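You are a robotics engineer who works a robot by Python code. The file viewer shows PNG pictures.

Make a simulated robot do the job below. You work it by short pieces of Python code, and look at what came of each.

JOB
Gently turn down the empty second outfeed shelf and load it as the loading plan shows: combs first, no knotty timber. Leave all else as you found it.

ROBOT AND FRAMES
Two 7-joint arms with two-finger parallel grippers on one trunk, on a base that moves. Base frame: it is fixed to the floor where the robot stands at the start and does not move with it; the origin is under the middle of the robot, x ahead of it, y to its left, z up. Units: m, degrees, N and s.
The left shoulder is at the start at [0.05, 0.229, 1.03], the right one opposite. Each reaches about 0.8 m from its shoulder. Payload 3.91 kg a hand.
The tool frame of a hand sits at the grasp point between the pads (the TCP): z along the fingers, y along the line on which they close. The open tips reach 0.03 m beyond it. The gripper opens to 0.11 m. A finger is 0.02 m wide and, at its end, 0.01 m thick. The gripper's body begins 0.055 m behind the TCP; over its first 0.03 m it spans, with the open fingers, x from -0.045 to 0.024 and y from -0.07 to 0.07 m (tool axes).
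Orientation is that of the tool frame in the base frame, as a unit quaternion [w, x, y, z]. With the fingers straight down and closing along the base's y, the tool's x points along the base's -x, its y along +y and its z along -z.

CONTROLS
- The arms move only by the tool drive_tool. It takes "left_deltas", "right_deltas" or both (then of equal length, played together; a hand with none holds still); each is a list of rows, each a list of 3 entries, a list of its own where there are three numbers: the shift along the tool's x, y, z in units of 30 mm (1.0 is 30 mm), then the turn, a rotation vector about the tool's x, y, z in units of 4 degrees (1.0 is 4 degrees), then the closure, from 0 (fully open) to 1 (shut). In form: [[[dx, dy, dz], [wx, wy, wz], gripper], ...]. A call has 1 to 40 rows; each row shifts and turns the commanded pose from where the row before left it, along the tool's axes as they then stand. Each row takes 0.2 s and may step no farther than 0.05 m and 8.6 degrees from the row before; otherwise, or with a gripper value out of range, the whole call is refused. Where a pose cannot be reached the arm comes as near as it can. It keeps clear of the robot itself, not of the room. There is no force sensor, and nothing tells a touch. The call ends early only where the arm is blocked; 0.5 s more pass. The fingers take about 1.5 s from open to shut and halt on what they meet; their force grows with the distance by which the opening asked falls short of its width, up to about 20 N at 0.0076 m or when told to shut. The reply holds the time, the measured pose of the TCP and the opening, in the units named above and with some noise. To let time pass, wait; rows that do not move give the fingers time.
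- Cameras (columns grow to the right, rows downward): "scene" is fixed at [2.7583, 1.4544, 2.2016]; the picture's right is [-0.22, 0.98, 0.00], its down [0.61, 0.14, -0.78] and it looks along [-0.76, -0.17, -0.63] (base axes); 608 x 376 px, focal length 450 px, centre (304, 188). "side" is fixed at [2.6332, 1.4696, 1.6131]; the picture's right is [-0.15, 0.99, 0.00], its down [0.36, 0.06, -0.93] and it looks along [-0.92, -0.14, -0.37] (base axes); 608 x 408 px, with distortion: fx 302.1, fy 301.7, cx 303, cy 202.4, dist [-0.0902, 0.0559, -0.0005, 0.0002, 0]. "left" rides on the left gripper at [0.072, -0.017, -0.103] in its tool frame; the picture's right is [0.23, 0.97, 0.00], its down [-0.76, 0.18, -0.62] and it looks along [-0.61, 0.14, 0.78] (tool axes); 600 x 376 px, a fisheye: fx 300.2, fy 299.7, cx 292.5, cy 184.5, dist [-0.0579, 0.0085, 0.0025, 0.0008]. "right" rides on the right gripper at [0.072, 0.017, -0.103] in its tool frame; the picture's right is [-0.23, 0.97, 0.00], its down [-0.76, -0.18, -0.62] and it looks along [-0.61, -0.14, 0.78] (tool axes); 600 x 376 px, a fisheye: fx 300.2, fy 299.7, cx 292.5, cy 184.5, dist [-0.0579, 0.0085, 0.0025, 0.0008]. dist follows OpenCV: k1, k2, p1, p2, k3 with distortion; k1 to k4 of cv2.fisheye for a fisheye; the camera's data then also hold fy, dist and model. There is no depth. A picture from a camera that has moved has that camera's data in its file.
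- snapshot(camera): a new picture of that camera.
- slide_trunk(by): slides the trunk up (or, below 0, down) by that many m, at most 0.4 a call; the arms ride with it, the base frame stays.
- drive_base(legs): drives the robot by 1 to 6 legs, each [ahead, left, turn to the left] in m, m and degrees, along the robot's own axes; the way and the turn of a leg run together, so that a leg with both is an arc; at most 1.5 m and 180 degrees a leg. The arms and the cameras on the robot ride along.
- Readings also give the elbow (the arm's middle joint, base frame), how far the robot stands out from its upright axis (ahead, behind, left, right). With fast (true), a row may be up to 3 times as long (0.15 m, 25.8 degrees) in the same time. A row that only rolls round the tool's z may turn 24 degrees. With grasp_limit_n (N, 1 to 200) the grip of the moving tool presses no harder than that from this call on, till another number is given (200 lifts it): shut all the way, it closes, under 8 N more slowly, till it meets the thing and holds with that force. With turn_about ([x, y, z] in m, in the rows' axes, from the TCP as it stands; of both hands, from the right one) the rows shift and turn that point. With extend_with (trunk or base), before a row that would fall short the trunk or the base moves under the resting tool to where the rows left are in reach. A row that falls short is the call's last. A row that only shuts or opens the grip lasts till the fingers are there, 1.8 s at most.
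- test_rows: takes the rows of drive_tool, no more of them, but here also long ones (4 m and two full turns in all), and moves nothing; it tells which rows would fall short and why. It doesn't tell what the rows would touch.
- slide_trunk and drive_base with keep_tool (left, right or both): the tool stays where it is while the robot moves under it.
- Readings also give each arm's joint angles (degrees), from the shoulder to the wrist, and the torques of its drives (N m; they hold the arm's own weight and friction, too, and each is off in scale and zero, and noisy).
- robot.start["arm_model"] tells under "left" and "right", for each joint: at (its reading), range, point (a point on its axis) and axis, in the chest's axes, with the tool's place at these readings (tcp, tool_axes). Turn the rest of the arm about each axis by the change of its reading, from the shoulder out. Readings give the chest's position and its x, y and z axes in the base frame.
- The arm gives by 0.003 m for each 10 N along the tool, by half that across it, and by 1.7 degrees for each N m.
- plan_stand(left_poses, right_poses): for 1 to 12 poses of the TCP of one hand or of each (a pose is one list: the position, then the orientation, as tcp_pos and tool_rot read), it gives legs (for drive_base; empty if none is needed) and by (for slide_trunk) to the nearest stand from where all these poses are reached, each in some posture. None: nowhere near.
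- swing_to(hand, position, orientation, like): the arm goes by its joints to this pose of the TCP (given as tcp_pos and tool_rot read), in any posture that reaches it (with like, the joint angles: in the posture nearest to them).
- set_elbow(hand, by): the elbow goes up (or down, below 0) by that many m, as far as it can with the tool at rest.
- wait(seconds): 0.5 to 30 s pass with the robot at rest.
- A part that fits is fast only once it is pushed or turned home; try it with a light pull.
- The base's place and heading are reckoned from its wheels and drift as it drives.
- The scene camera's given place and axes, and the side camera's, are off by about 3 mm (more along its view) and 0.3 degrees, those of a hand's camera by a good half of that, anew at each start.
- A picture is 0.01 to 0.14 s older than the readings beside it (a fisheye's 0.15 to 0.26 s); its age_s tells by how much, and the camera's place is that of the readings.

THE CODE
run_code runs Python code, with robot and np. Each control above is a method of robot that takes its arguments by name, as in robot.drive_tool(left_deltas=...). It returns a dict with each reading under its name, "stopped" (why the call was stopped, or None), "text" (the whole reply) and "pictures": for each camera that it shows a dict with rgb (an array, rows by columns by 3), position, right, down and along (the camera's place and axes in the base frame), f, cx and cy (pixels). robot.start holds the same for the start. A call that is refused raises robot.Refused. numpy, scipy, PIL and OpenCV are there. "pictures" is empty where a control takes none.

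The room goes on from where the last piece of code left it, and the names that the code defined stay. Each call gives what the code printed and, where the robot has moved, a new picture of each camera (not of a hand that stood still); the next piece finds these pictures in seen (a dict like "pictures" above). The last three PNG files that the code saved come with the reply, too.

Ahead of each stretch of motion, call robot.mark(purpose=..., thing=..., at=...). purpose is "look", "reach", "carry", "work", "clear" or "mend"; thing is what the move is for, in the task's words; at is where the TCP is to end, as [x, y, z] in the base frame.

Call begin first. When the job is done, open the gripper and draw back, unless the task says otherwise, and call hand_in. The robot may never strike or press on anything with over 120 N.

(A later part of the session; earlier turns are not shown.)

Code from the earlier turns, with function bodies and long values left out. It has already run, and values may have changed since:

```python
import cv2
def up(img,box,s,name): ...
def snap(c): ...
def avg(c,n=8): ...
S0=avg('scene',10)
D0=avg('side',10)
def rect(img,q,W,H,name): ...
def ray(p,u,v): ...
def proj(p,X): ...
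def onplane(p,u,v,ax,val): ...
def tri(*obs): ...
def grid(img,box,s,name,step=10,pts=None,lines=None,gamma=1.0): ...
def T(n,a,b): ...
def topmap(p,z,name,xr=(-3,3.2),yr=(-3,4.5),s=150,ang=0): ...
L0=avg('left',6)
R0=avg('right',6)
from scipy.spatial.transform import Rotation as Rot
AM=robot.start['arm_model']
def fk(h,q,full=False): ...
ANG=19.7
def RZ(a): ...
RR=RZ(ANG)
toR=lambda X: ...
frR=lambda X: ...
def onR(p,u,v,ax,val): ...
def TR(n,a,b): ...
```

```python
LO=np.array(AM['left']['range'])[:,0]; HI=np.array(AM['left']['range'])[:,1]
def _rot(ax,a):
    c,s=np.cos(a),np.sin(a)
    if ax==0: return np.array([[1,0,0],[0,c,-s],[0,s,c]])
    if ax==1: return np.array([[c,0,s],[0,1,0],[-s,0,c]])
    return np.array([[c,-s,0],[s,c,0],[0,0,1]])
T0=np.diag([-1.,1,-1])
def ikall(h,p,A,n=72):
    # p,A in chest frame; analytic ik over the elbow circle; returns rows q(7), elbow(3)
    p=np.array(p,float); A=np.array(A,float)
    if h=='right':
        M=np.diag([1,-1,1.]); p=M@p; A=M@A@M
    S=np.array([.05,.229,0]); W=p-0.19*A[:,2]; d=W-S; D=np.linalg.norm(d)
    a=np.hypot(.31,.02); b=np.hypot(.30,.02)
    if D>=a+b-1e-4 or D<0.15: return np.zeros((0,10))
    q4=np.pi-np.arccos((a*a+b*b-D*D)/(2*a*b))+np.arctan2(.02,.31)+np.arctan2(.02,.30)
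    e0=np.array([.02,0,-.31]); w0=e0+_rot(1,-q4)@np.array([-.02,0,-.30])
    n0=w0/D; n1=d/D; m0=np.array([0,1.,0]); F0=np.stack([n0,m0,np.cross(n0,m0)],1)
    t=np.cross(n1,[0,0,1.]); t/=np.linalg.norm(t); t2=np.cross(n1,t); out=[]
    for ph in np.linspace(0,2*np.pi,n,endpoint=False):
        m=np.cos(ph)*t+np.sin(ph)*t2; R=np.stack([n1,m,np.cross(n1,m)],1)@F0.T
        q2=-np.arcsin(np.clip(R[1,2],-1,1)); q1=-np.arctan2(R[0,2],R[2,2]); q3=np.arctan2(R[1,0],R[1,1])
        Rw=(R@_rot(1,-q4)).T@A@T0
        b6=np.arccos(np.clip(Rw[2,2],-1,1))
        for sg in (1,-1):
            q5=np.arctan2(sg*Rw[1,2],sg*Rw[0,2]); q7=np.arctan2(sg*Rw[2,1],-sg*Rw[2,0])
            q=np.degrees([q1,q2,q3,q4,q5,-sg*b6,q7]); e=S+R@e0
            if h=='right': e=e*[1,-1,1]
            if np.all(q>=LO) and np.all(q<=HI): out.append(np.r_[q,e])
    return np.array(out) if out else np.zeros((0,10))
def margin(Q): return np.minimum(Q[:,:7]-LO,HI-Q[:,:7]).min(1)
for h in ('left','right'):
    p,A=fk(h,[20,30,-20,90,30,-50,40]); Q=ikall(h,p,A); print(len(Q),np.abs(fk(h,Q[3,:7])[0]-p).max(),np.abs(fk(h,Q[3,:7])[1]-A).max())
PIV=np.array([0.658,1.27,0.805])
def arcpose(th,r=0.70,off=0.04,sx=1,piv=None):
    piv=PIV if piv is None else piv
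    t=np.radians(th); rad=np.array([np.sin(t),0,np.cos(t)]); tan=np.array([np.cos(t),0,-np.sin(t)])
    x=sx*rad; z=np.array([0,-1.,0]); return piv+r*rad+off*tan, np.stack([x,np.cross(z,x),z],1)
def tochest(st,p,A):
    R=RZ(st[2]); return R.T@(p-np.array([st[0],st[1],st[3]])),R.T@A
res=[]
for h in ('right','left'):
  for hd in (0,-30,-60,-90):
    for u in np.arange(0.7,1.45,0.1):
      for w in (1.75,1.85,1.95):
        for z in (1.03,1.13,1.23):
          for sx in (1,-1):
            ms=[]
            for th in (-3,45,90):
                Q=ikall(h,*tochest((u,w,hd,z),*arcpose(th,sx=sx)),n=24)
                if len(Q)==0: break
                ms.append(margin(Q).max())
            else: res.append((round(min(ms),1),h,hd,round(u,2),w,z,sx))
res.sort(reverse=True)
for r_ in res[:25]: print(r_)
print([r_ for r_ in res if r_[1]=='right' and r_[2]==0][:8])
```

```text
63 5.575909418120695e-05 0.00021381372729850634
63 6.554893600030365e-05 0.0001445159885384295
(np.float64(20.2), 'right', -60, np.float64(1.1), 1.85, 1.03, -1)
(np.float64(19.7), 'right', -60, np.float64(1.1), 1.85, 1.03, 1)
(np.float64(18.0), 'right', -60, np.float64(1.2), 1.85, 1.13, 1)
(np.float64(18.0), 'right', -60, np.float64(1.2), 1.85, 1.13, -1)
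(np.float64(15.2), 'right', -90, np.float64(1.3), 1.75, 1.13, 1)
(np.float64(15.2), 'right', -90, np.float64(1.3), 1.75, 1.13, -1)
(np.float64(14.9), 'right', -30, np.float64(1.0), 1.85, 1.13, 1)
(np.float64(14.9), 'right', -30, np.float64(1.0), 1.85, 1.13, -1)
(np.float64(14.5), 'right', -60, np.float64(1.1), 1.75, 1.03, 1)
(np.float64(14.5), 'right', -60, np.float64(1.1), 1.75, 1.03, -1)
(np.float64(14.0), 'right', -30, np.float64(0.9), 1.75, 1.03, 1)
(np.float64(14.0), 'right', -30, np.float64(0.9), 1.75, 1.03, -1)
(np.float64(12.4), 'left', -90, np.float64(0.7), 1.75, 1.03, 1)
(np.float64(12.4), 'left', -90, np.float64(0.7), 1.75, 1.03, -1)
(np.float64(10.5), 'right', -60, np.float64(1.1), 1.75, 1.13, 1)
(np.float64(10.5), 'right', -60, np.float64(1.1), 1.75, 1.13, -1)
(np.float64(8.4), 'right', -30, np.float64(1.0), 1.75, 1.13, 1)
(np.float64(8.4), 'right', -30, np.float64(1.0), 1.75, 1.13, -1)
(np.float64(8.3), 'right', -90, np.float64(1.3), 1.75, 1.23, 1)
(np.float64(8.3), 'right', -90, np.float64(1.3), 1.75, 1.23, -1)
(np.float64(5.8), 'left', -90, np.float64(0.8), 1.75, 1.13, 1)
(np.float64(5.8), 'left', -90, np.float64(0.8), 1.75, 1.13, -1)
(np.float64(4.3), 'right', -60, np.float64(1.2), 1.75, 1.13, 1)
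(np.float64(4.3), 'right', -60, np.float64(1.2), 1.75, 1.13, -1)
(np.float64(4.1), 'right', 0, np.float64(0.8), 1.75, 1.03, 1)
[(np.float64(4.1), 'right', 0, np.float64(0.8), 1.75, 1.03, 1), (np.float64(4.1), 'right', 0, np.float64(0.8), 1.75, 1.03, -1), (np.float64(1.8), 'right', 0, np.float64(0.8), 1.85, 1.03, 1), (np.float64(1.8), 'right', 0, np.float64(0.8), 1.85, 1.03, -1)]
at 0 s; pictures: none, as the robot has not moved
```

```python
ST=robot.start
def upd(r,show=True):
    global ST
    ST=r
    if r.get('stopped'): print('STOPPED',r['stopped'])
    if show: status()
    return r
def q2m(q): return Rot.from_quat([q[1],q[2],q[3],q[0]]).as_matrix()
def m2q(A):
    q=Rot.from_matrix(A).as_quat(); return [float(q[3]),float(q[0]),float(q[1]),float(q[2])]
def pose(h): return np.array(ST[h+'_tcp_pos']),q2m(ST[h+'_tool_rot'])
def poseR(h):
    p,A=pose(h); return toR(p),RR.T@A
def baseR():
    x,y,a=ST['robot x, y, heading']; p=toR([x,y,0]); return np.array([p[0],p[1],a-ANG])
def status():
    print('t',ST['clock'],'baseR',baseR(),'chest z',ST['chest position'][2],'out',ST['stands out'])
    for h in ('left','right'):
        p,A=poseR(h); print(' ',h,p,'x',A[:,0].round(3),'z',A[:,2].round(3),'w',ST[h+'_grip_width'],'q',ST[h+'_joint angles'],'tq',ST[h+'_joint torques'])
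def legs_to(wps,start=None):
    c=np.array(baseR() if start is None else start,float); L=[]
    for w in wps:
        th=np.radians((w[2]-c[2]+180)%360-180); d=RZ(-c[2])[:2,:2]@(np.array(w[:2])-c[:2])
        k=1 if abs(th)<1e-6 else (th/2)/np.sin(th/2)
        v=k*RZ(-np.degrees(th)/2)[:2,:2]@d
        L.append([round(float(v[0]),4),round(float(v[1]),4),round(float(np.degrees(th)),2)]); c=np.array(w,float)
    return L
def mark(pu,thing,atR): robot.mark(purpose=pu,thing=thing,at=[round(float(v),3) for v in frR(atR)])
L=legs_to([(-0.17,0.05,30)]); print(L)
mark('reach','second outfeed shelf',[0.675,1.27,1.5])
r=upd(robot.drive_base(legs=L)); print(r['text'])
```

```text
[[-0.1694, 0.0694, 49.5]]
t 2.7 baseR [-0.1661  0.0544 30.3   ] chest z 1.0303 out [0.452, 0.295, 0.368, 0.465]
  left [0.1287 0.344  1.2291] x [-0.862 -0.507 -0.002] z [ 0.002  0.    -1.   ] w 0.11 q [145.9, 16.2, -105.5, 62.9, -41.8, 115.1, -129.6] tq [9.63, -0.6, 3.55, -4.18, 0.03, 0.12, -0.05]
  right [0.2463 0.0973 1.1484] x [-0.862 -0.507  0.   ] z [ 0.  0. -1.] w 0.1101 q [131.0, 37.3, -87.0, 91.3, -54.1, 115.2, -116.9] tq [6.98, -1.61, 3.65, -4.16, 0.12, -0.05, 0.0]
clock: 2.7
left_tcp_pos: [0.0052, 0.3673, 1.2291]
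left_tool_rot: [0.001, -0.424, 0.906, 0.0]
left_grip_width: 0.11
left_joint angles: [145.9, 16.2, -105.5, 62.9, -41.8, 115.1, -129.6]
left_joint torques: [9.63, -0.6, 3.55, -4.18, 0.03, 0.12, -0.05]
left_elbow: [-0.2599, 0.3535, 1.2779]
right_tcp_pos: [0.1991, 0.1746, 1.1484]
right_tool_rot: [0.0, -0.424, 0.906, 0.0]
right_grip_width: 0.1101
right_joint angles: [131.0, 37.3, -87.0, 91.3, -54.1, 115.2, -116.9]
right_joint torques: [6.98, -1.61, 3.65, -4.16, 0.12, -0.05, 0.0]
right_elbow: [0.289, -0.0776, 1.1996]
trunk travel left (down, up): [-0.25, 0.253]
robot x, y, heading: [-0.1747, -0.0048, 50.0]
stands out: [0.452, 0.295, 0.368, 0.465]
chest position: [-0.1767, -0.0081, 1.0303]
chest axes: [[0.6425, 0.7663, -0.0004], [-0.7663, 0.6425, 0.0], [0.0002, 0.0003, 1.0]]
at 3 s; pictures: scene, right, left, side
```

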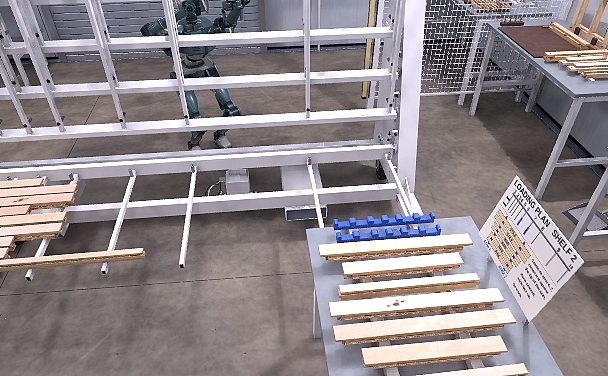

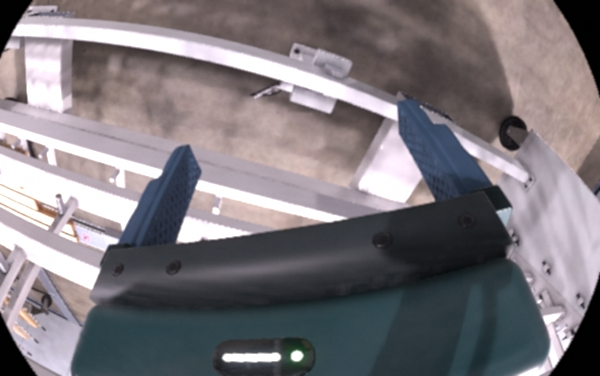

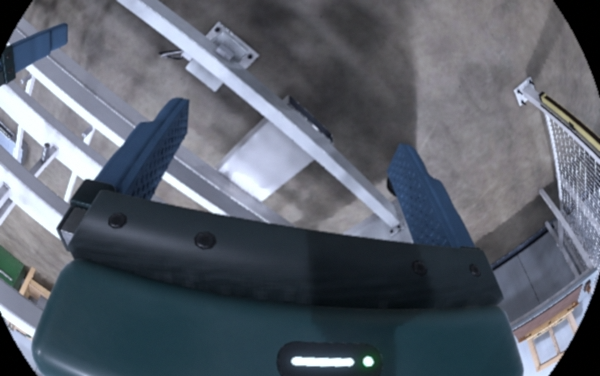

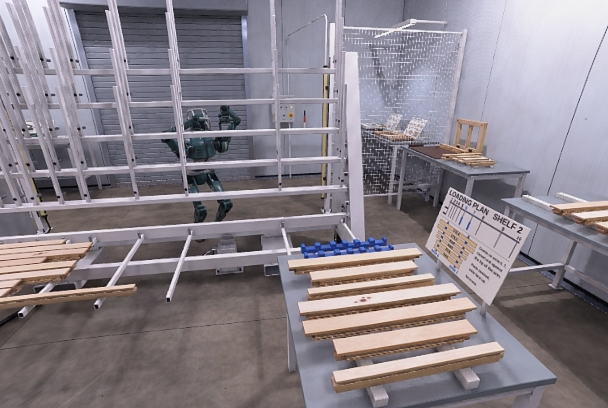

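```python
L1=avg('left',4); R1=avg('right',4)
topmap(L1,0,'a.png',xr=(-1.5,1.5),yr=(-0.5,3.5),s=330,ang=ANG); topmap(R1,0,'b.png',xr=(-1.5,1.5),yr=(-0.5,3.5),s=330,ang=ANG);
grid(L1['rgb'],(380,40,600,376),4,'c.png',step=20)
```

```text
at 3 s; pictures: a.png, b.png, c.png
```

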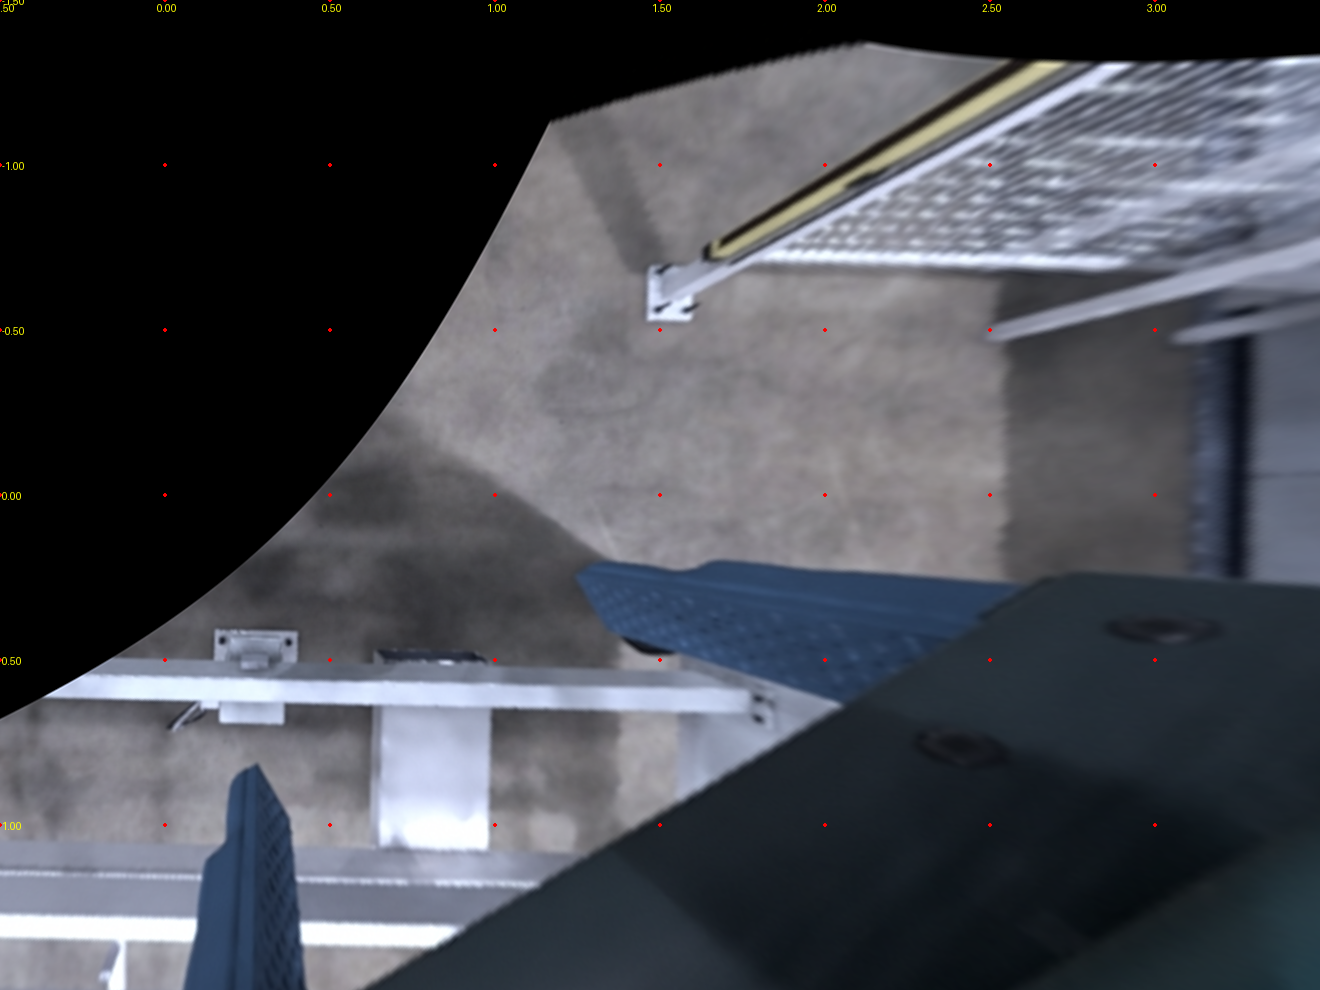

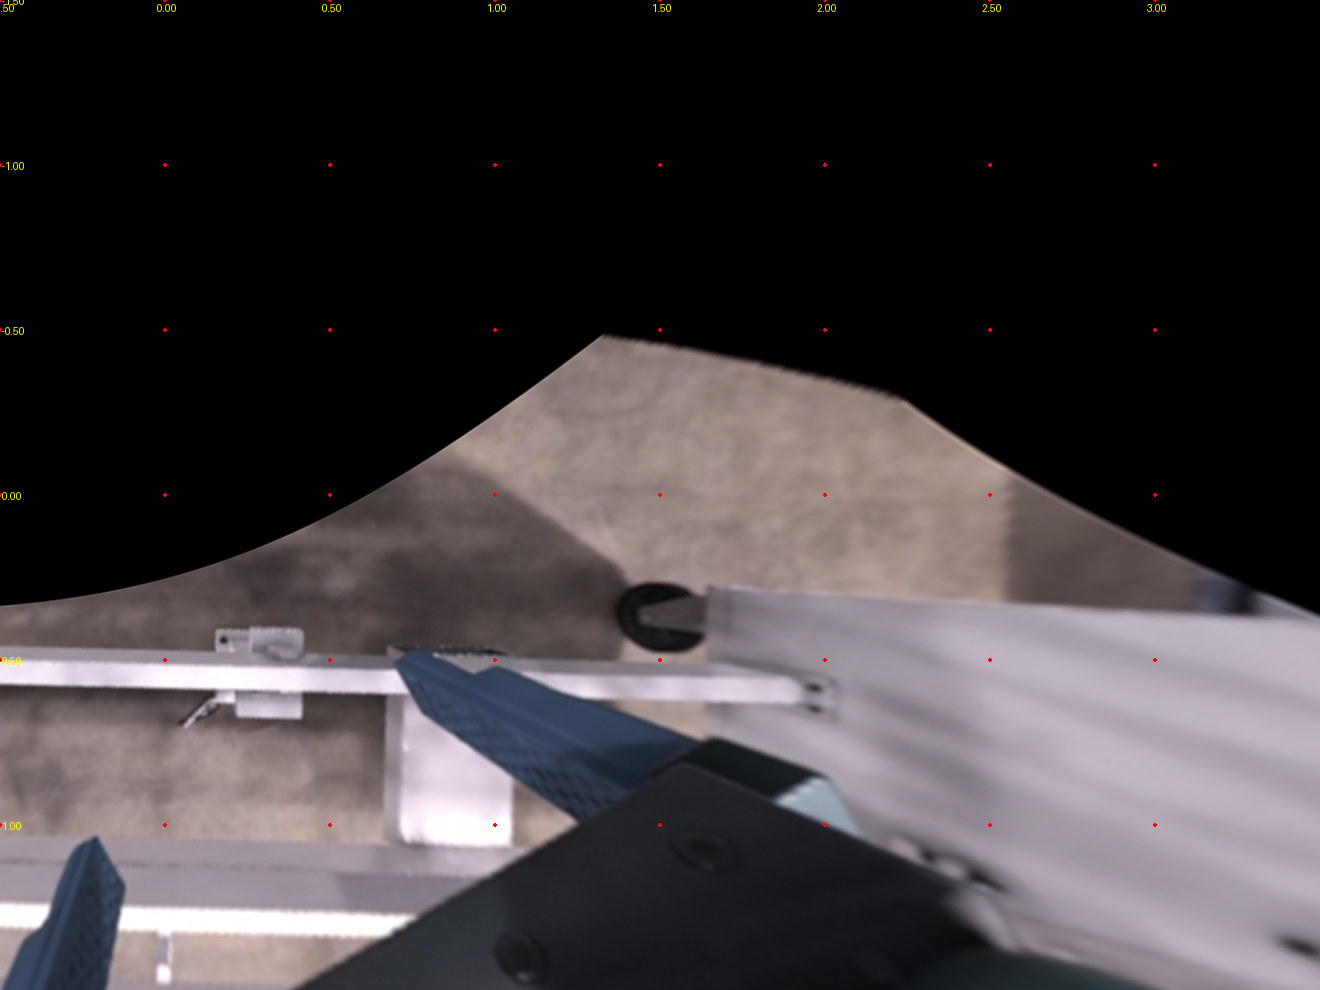

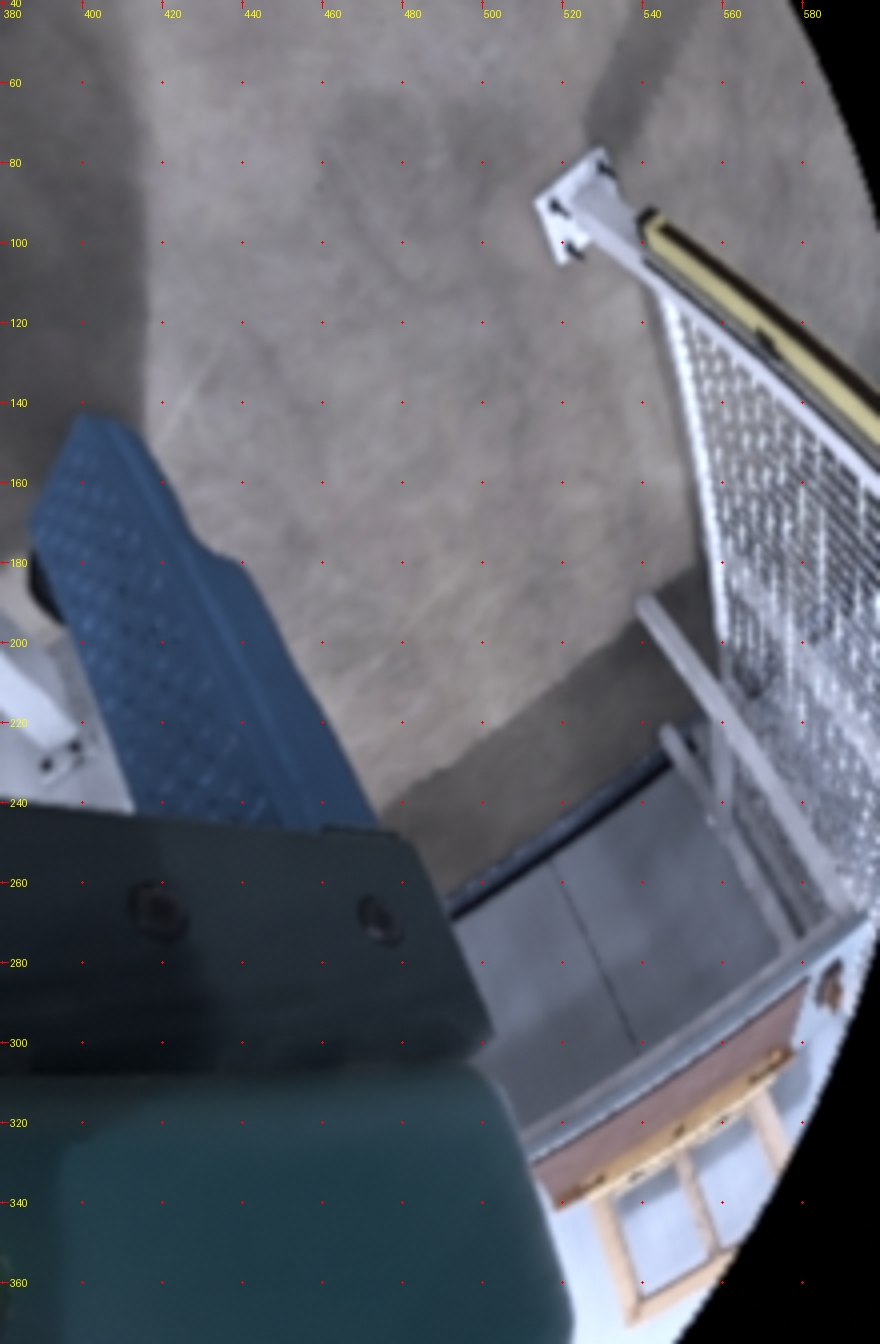

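```python
QT=np.array([15,3,0,135,0,-105,0.])
for h in ('left','right'):
    q0=np.array(ST[h+'_joint angles'])
    print(h,np.array([fk(h,q0+(QT-q0)*s)[0] for s in np.linspace(0,1,7)]))
def chest():
    return np.array(ST['chest position']),np.array(ST['chest axes']).T
def swingq(h,q):
    p,A=fk(h,q); c,C=chest(); A=Rot.from_matrix(C@A).as_matrix()
    return upd(robot.swing_to(hand=h,position=[float(v) for v in c+C@p],orientation=m2q(A),like=[float(v) for v in q]))
r=upd(robot.drive_base(legs=legs_to([(-0.16,0.45,90)])))
```

```text
left [[ 0.404   0.101   0.1995]
 [ 0.3957 -0.079   0.1223]
 [ 0.3516 -0.1706  0.1691]
 [ 0.3981 -0.1304  0.2459]
 [ 0.5109 -0.0004  0.2071]
 [ 0.5571  0.1426  0.0282]
 [ 0.4512  0.2434 -0.1785]]
right [[ 0.3794 -0.1707  0.1186]
 [ 0.3531  0.0007  0.0944]
 [ 0.3157  0.0807  0.1716]
 [ 0.367   0.0389  0.2555]
 [ 0.4831 -0.0752  0.2172]
 [ 0.5402 -0.1847  0.0359]
 [ 0.4511 -0.2436 -0.1784]]
t 6.0 baseR [-0.1641  0.4477 89.7   ] chest z 1.0306 out [0.452, 0.295, 0.368, 0.465]
  left [-0.2629  0.8537  1.2299] x [-0.006 -1.    -0.003] z [ 0.     0.003 -1.   ] w 0.11 q [145.9, 16.2, -105.5, 62.9, -41.8, 115.2, -129.6] tq [9.78, -0.17, 3.98, -3.51, 0.08, 0.08, 0.0]
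  right [0.0094 0.8275 1.1489] x [-0.006 -1.    -0.001] z [ 0.002  0.001 -1.   ] w 0.1101 q [131.0, 37.4, -87.0, 91.3, -54.1, 115.2, -116.9] tq [7.21, -2.07, 3.05, -3.98, 0.08, 0.0, -0.04]
at 6 s; pictures: scene, right, left, side
```

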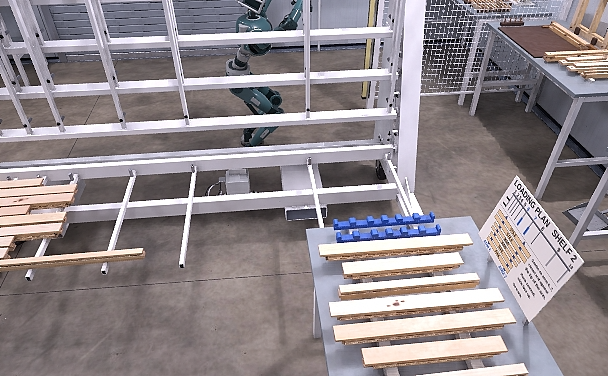

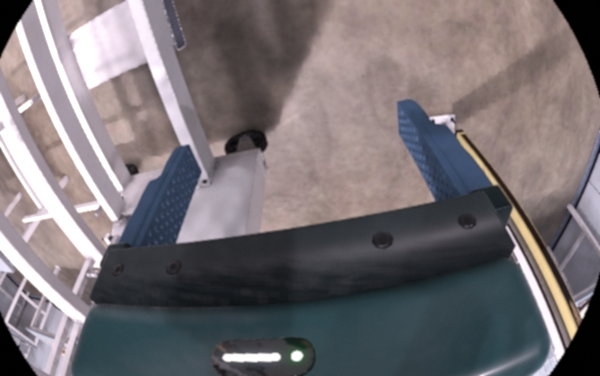

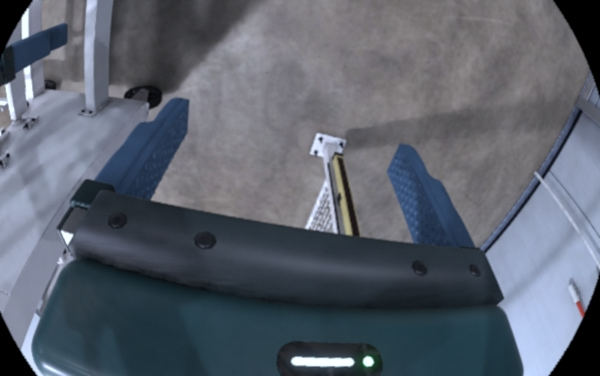

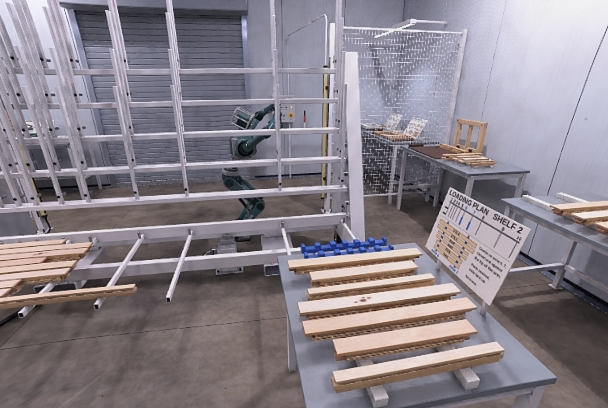

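```python
QT=np.array([18,2,0,135,0,-105,0.])
try:
    r=swingq('right',QT); print(r['text'][:200])
    r=swingq('left',QT)
except robot.Refused as e: print('refused',e)
```

```text
t 11.1 baseR [-0.1643  0.448  89.7   ] chest z 1.0306 out [0.49, 0.295, 0.368, 0.55]
  left [-0.2631  0.8537  1.23  ] x [-0.006 -1.    -0.003] z [ 0.     0.003 -1.   ] w 0.11 q [145.9, 16.2, -105.5, 62.9, -41.8, 115.2, -129.6] tq [9.4, 0.38, 3.74, -3.28, 0.13, 0.06, 0.0]
  right [0.0758 0.9077 0.8728] x [ 0.018 -0.671 -0.742] z [ 0.033  0.742 -0.67 ] w 0.1101 q [40.9, 56.8, -41.7, 134.9, 31.7, -87.2, 57.1] tq [6.07, 6.21, 3.66, 1.29, -0.87, 0.31, -0.07]
clock: 11.1
left_tcp_pos: [-0.5355, 0.715, 1.23]
left_tool_rot: [-0.001, 0.816, -0.578, -0.001]
left_grip_width: 0.11
left_joint angles: [145.9, 16.2, -105.5, 62.9, -41.8, 115.2, -129.6]
left_joint to
t 16.2 baseR [-0.1643  0.448  89.7   ] chest z 1.0307 out [0.491, 0.295, 0.551, 0.55]
  left [-0.4013  0.9115  0.8729] x [-0.019 -0.668 -0.744] z [-0.028  0.744 -0.667] w 0.11 q [41.4, 57.0, -42.5, 134.8, 31.5, -87.0, 57.9] tq [8.16, 3.98, 6.13, 0.82, -0.52, 0.44, -0.04]
  right [0.0758 0.908  0.873 ] x [ 0.018 -0.669 -0.743] z [ 0.037  0.743 -0.668] w 0.1101 q [40.9, 56.8, -41.8, 134.8, 31.7, -87.1, 57.0] tq [5.77, 5.34, 3.77, 1.63, -0.81, 0.24, -0.04]
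at 16 s; pictures: scene, right, left, side
```

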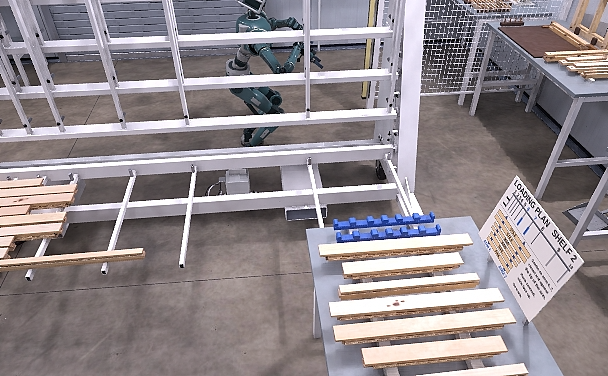

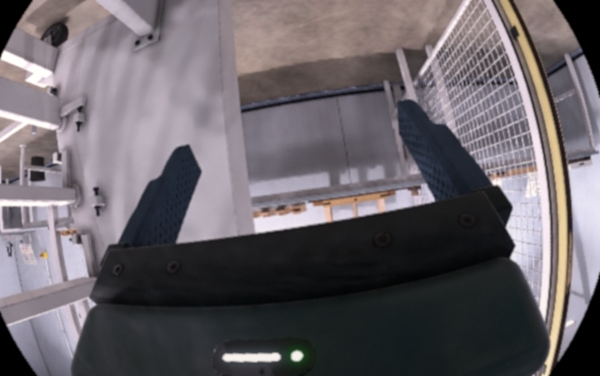

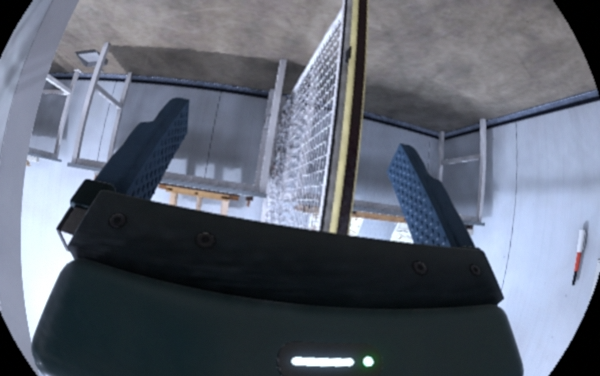

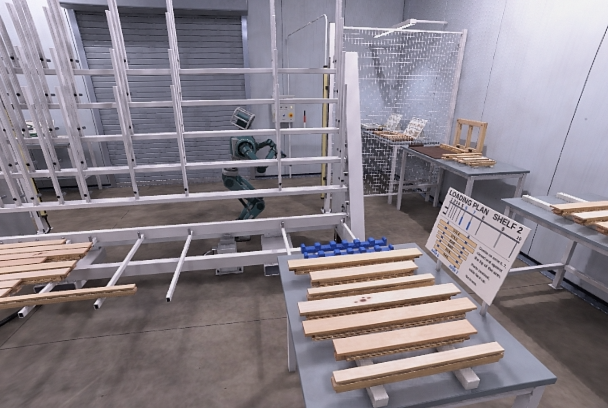

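```python
print(ST['left_elbow'],ST['right_elbow'])
r=upd(robot.set_elbow(hand='left',by=-0.165)); print(r['text'][:300])
```

```text
[-0.8209, 0.3785, 0.904] [0.0858, 0.7003, 0.9025]
t 18.4 baseR [-0.1643  0.448  89.7   ] chest z 1.0304 out [0.491, 0.295, 0.309, 0.55]
  left [-0.4015  0.9117  0.8733] x [-0.02  -0.669 -0.743] z [-0.027  0.743 -0.669] w 0.11 q [18.2, 1.7, 0.1, 134.8, -0.3, -105.0, -0.3] tq [8.06, -0.18, 0.43, 2.96, -0.01, 0.67, 0.07]
  right [0.0758 0.908  0.873 ] x [ 0.021 -0.669 -0.743] z [ 0.03   0.743 -0.669] w 0.1101 q [41.0, 56.8, -41.7, 134.8, 31.8, -87.1, 57.0] tq [5.46, 5.91, 4.06, 1.64, -0.75, 0.34, -0.04]
clock: 18.4
left_tcp_pos: [-0.6853, 0.723, 0.8733]
left_tool_rot: [-0.221, 0.745, -0.529, -0.342]
left_grip_width: 0.11
left_joint angles: [18.2, 1.7, 0.1, 134.8, -0.3, -105.0, -0.3]
left_joint torques: [8.06, -0.18, 0.43, 2.96, -0.01, 0.67, 0.07]
left_elbow: [-0.5863, 0.4434, 0.7432]
right_tcp_pos:
at 18 s; pictures: scene, side
```

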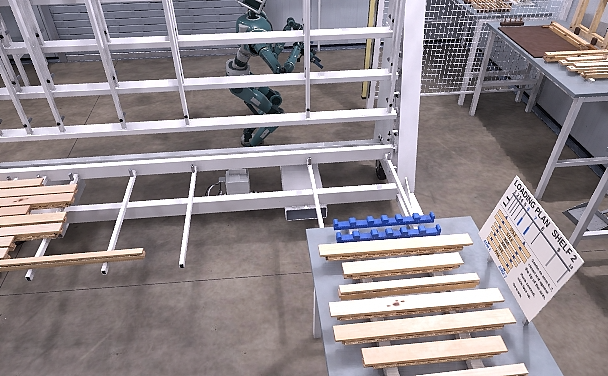

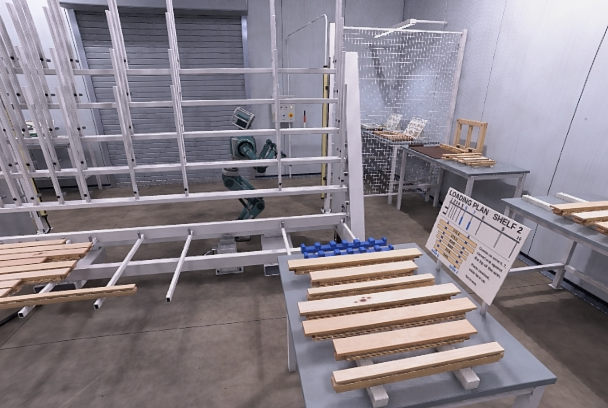

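```python
r=upd(robot.set_elbow(hand='right',by=-0.165))
L2=avg('left',4); R2=avg('right',4); D2=avg('side',6); S2=avg('scene',6)
def view(p,dirR,name,upR=(0,0,1),f=500,W=1200,H=800,lines=None,gamma=1.0):
    z=frR(dirR)/np.linalg.norm(dirR); x=np.cross(z,frR(upR)); x/=np.linalg.norm(x); y=np.cross(z,x)
    V=dict(position=p['position'],right=x,down=y,along=z,f=f,cx=W/2,cy=H/2)
    uu,vv=np.meshgrid(np.arange(W),np.arange(H))
    d=((uu.ravel()-W/2)/f)[:,None]*x+((vv.ravel()-H/2)/f)[:,None]*y+z
    uv=proj(p,p['position']+d)
    V['rgb']=cv2.remap(p['rgb'],uv[:,0].reshape(H,W).astype(np.float32),uv[:,1].reshape(H,W).astype(np.float32),cv2.INTER_CUBIC)
    grid(V['rgb'],(0,0,W,H),1,name,step=50,lines=None if lines is None else [proj(V,frR(l)) for l in lines],gamma=gamma); return V
VR=view(R2,(0,1,-0.3),'a.png',lines=[[(u,1.33,0),(u,1.33,1.2)] for u in (0.15,0.25)]+[[(u,1.5,0),(u,1.5,1.2)] for u in (-0.48,-0.58)])
b=baseR()
grid(D2['rgb'],(200,90,320,240),7,'b.png',lines=[proj(D2,frR([(b[0]+0.15,b[1]+d,z) for z in np.linspace(0,1.4,8)])) for d in (-0.3,0,0.1,0.2,0.3)]+[proj(D2,frR([(b[0]+0.15,b[1]+d,z) for d in (-0.3,0.5)])) for z in (0.3,0.53,0.78)])
```

```text
t 20.3 baseR [-0.1643  0.448  89.7   ] chest z 1.0309 out [0.491, 0.295, 0.309, 0.309]
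  left [-0.4016  0.9115  0.8729] x [-0.017 -0.667 -0.745] z [-0.029  0.745 -0.667] w 0.11 q [18.1, 1.8, 0.0, 134.8, -0.2, -104.8, -0.1] tq [8.09, -0.25, 0.98, 2.89, 0.1, 0.63, 0.04]
  right [0.0757 0.9078 0.8729] x [ 0.015 -0.671 -0.741] z [ 0.033  0.741 -0.671] w 0.1101 q [18.2, 1.8, 0.2, 134.8, 0.0, -105.1, -0.2] tq [5.61, 0.98, 0.17, 4.39, -0.08, 0.48, -0.02]
at 20 s; pictures: scene, side, a.png, b.png
```

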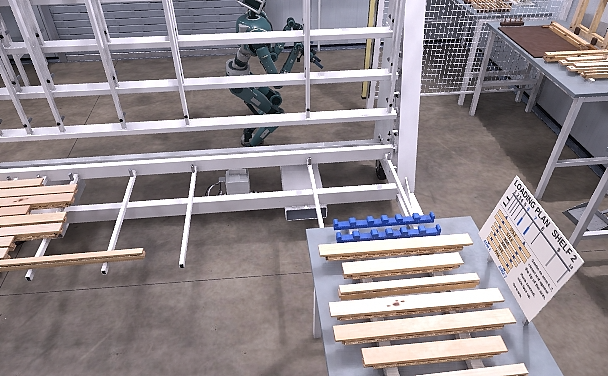

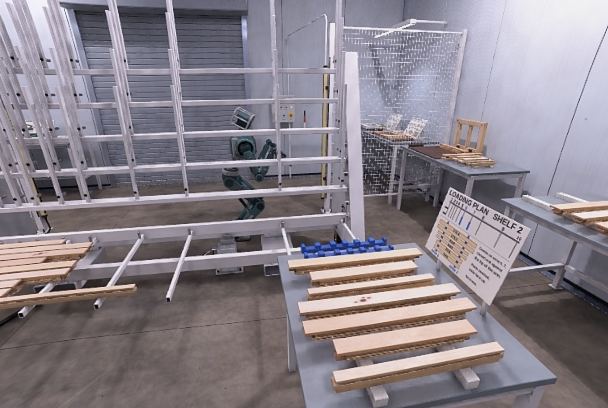

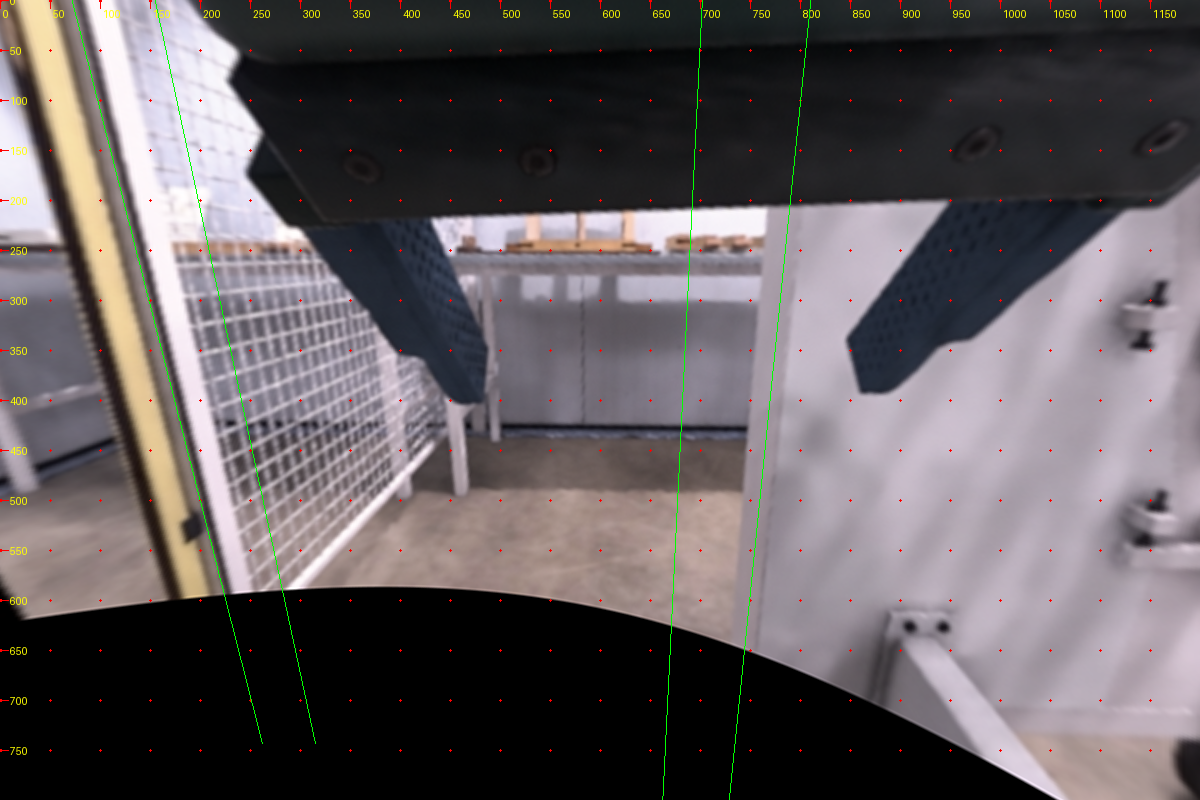

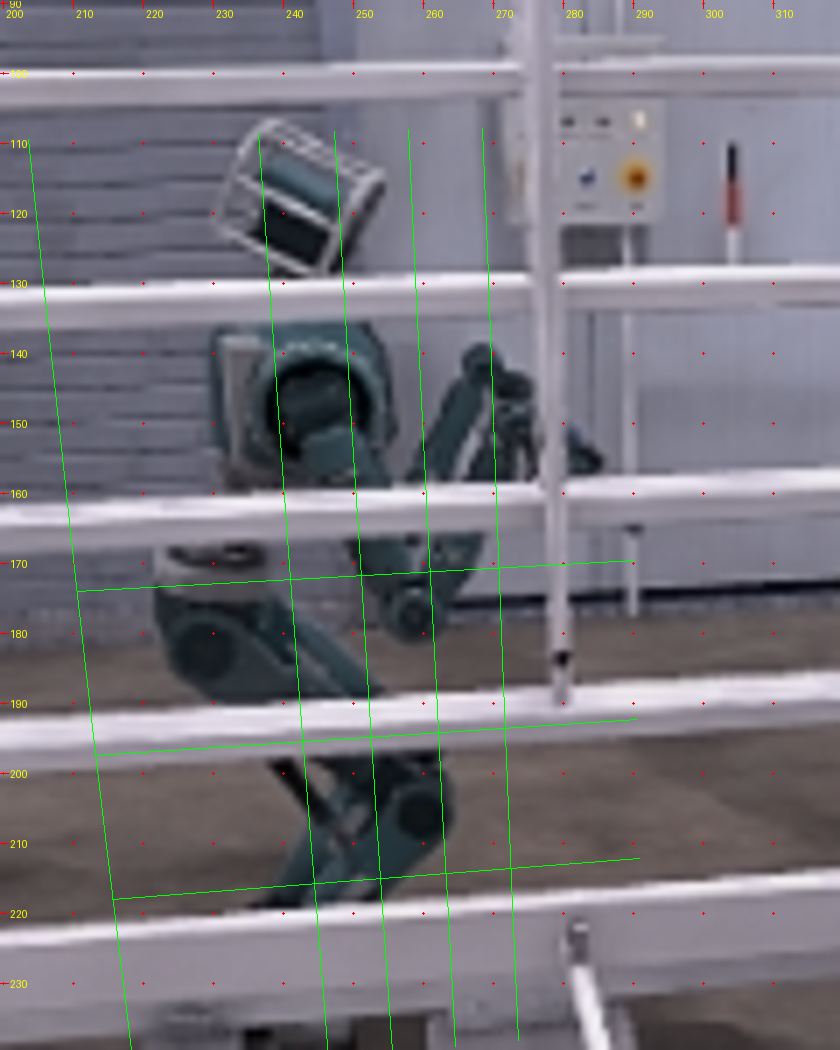

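```python
def footprint():
    P_=[(-0.295,y) for y in np.linspace(-0.25,0.25,6)]+[(x,s*0.31) for x in np.linspace(-0.1,0.49,8) for s in (1,-1)]+[(0.49,y) for y in np.linspace(-0.31,0.31,8)]+[(-0.2,0.29),(-0.2,-0.29)]
    return np.array(P_)
OBS={'rack':(0.245,1.0,-1.4,1.5),'fence':(-0.8,-0.55,1.47,3.2),'t2':(-0.6,0.75,2.44,3.2),'t3':(1.12,2.6,2.44,3.2),'table':(1.62,2.53,0.61,1.49)}
def arcpts(a,b,n=12):
    l=legs_to([b],a)[0]; out=[]
    for s in np.linspace(0,1,n):
        th=np.radians(l[2])*s; k=1 if abs(th)<1e-6 else np.sin(th/2)/(th/2)
        d=k*RZ(a[2]+np.degrees(th)/2)[:2,:2]@(np.array(l[:2])*s); out.append((a[0]+d[0],a[1]+d[1],a[2]+l[2]*s))
    return out
def clear(wps,FP=None,obs=None):
    FP=footprint() if FP is None else FP; obs=OBS if obs is None else obs; m={k:9 for k in obs}
    for a,b in zip(wps[:-1],wps[1:]):
        for c in arcpts(a,b):
            Q=FP@RZ(c[2])[:2,:2].T+c[:2]
            for k,(u0,u1,w0,w1) in obs.items():
                du=np.maximum(u0-Q[:,0],Q[:,0]-u1); dw=np.maximum(w0-Q[:,1],Q[:,1]-w1)
                d=np.where((du<0)&(dw<0),np.maximum(du,dw),np.hypot(np.maximum(du,0),np.maximum(dw,0))); m[k]=min(m[k],round(float(d.min()),3))
    return m
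from scipy.optimize import minimize
f=lambda x:-min(clear([(-0.155,x[0],90),(x[1],x[2],45),(x[3],1.96,0)]).values())
o=minimize(f,[1.45,-0.03,1.78,0.35],method='Nelder-Mead',options=dict(maxfev=300,initial_simplex=np.array([1.45,-0.03,1.78,0.35])+np.vstack([np.zeros(4),0.05*np.eye(4)]))); print(o.x,o.fun)
print(clear([(-0.155,o.x[0],90),(o.x[1],o.x[2],45),(o.x[3],1.96,0)]))
print(clear([(-0.155,1.45,90),(-0.04,1.78,45),(0.35,1.96,0)]))
print(clear([(-0.155,1.3,90),(-0.06,1.76,45),(0.35,1.96,0)]))
```

```text
[ 1.5967 -0.0732  1.7295  0.3952] -0.074
{'rack': 0.077, 'fence': 0.074, 't2': 0.074, 't3': 0.29, 'table': 0.752}
{'rack': 0.09, 'fence': 0.071, 't2': 0.052, 't3': 0.328, 'table': 0.796}
{'rack': 0.076, 'fence': 0.053, 't2': 0.063, 't3': 0.328, 'table': 0.796}
at 20 s; pictures: none, as the robot has not moved
```

```python
VL=view(L2,(0.7,1,-0.2),'a.png',f=600,lines=[[(u,1.5,0),(u,1.5,1.2)] for u in (0.245,0.5)])
```

```text
at 20 s; pictures: a.png
```

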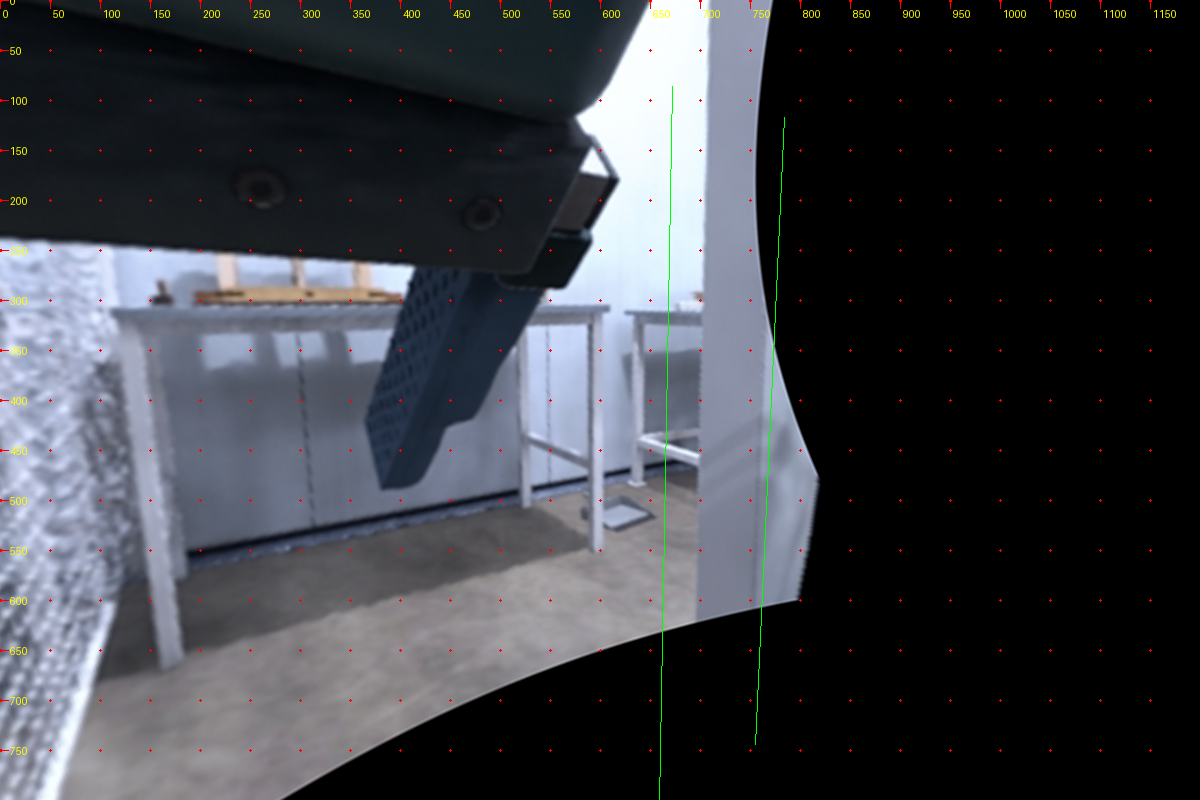

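```python
wp=[(-0.155,1.55,90),(-0.05,1.75,45),(0.40,1.94,0)]
print(clear([tuple(baseR())]+wp))
r=upd(robot.drive_base(legs=legs_to(wp)))
```

```text
{'rack': 0.075, 'fence': 0.08, 't2': 0.073, 't3': 0.298, 'table': 0.743}
t 30.6 baseR [ 0.3981  1.9473 -0.2   ] chest z 1.0303 out [0.491, 0.295, 0.309, 0.309]
  left [0.8631 2.1811 0.8722] x [-0.667  0.019 -0.745] z [ 0.745  0.027 -0.667] w 0.11 q [18.1, 1.8, 0.0, 134.8, -0.2, -104.8, -0.1] tq [7.62, -0.58, 0.97, 3.42, 0.16, 0.83, 0.08]
  right [0.8605 1.704  0.8734] x [-0.67  -0.015 -0.742] z [ 0.742 -0.034 -0.67 ] w 0.1101 q [18.2, 2.0, 0.0, 134.8, -0.1, -105.0, 0.0] tq [5.48, 0.89, 0.0, 4.06, -0.07, 0.56, -0.03]
at 31 s; pictures: scene, right, left, side
```

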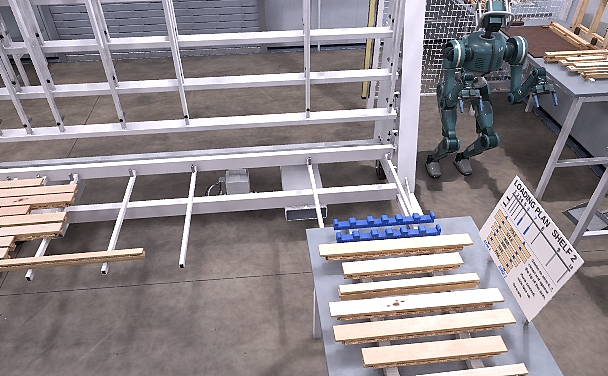

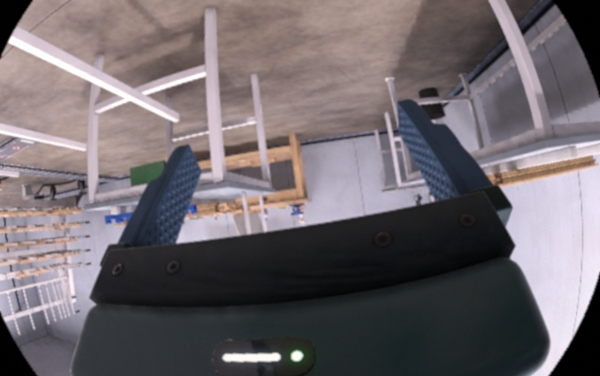

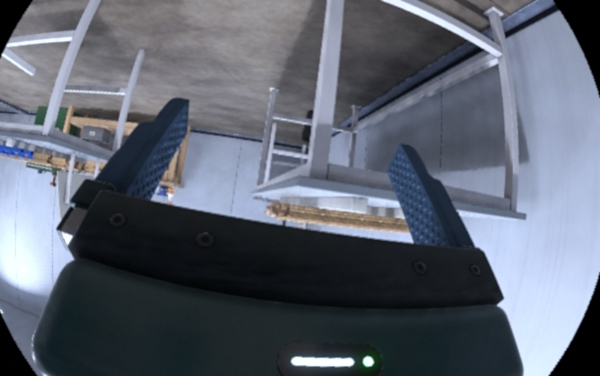

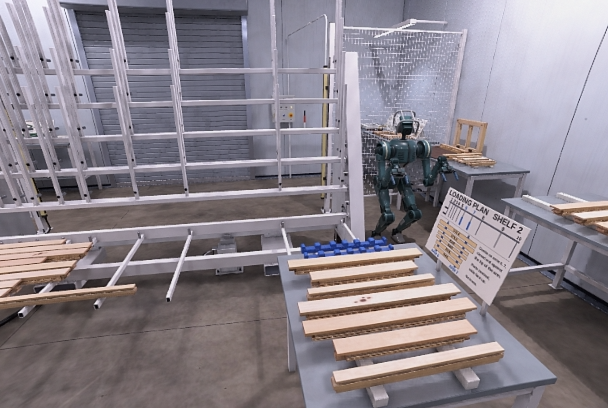

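```python
L3=avg('left',4); R3=avg('right',4); D3=avg('side',6); S3=avg('scene',6)
VR3=view(R3,(1,-0.2,-0.25),'a.png',f=420,W=1500,H=700)
topmap(R3,0,'b.png',xr=(0.5,6),yr=(-1.5,3.5),s=200,ang=ANG)
def tips(h):
    p,A=pose(h); w=ST[h+'_grip_width']/2+0.005
    return np.array([p+0.03*A[:,2]+s*w*A[:,1] for s in (1,-1)])
grid(S3['rgb'],(420,0,580,190),6,'c.png',pts=proj(S3,np.vstack([tips('left'),tips('right')])))
```

```text
at 31 s; pictures: a.png, b.png, c.png
```

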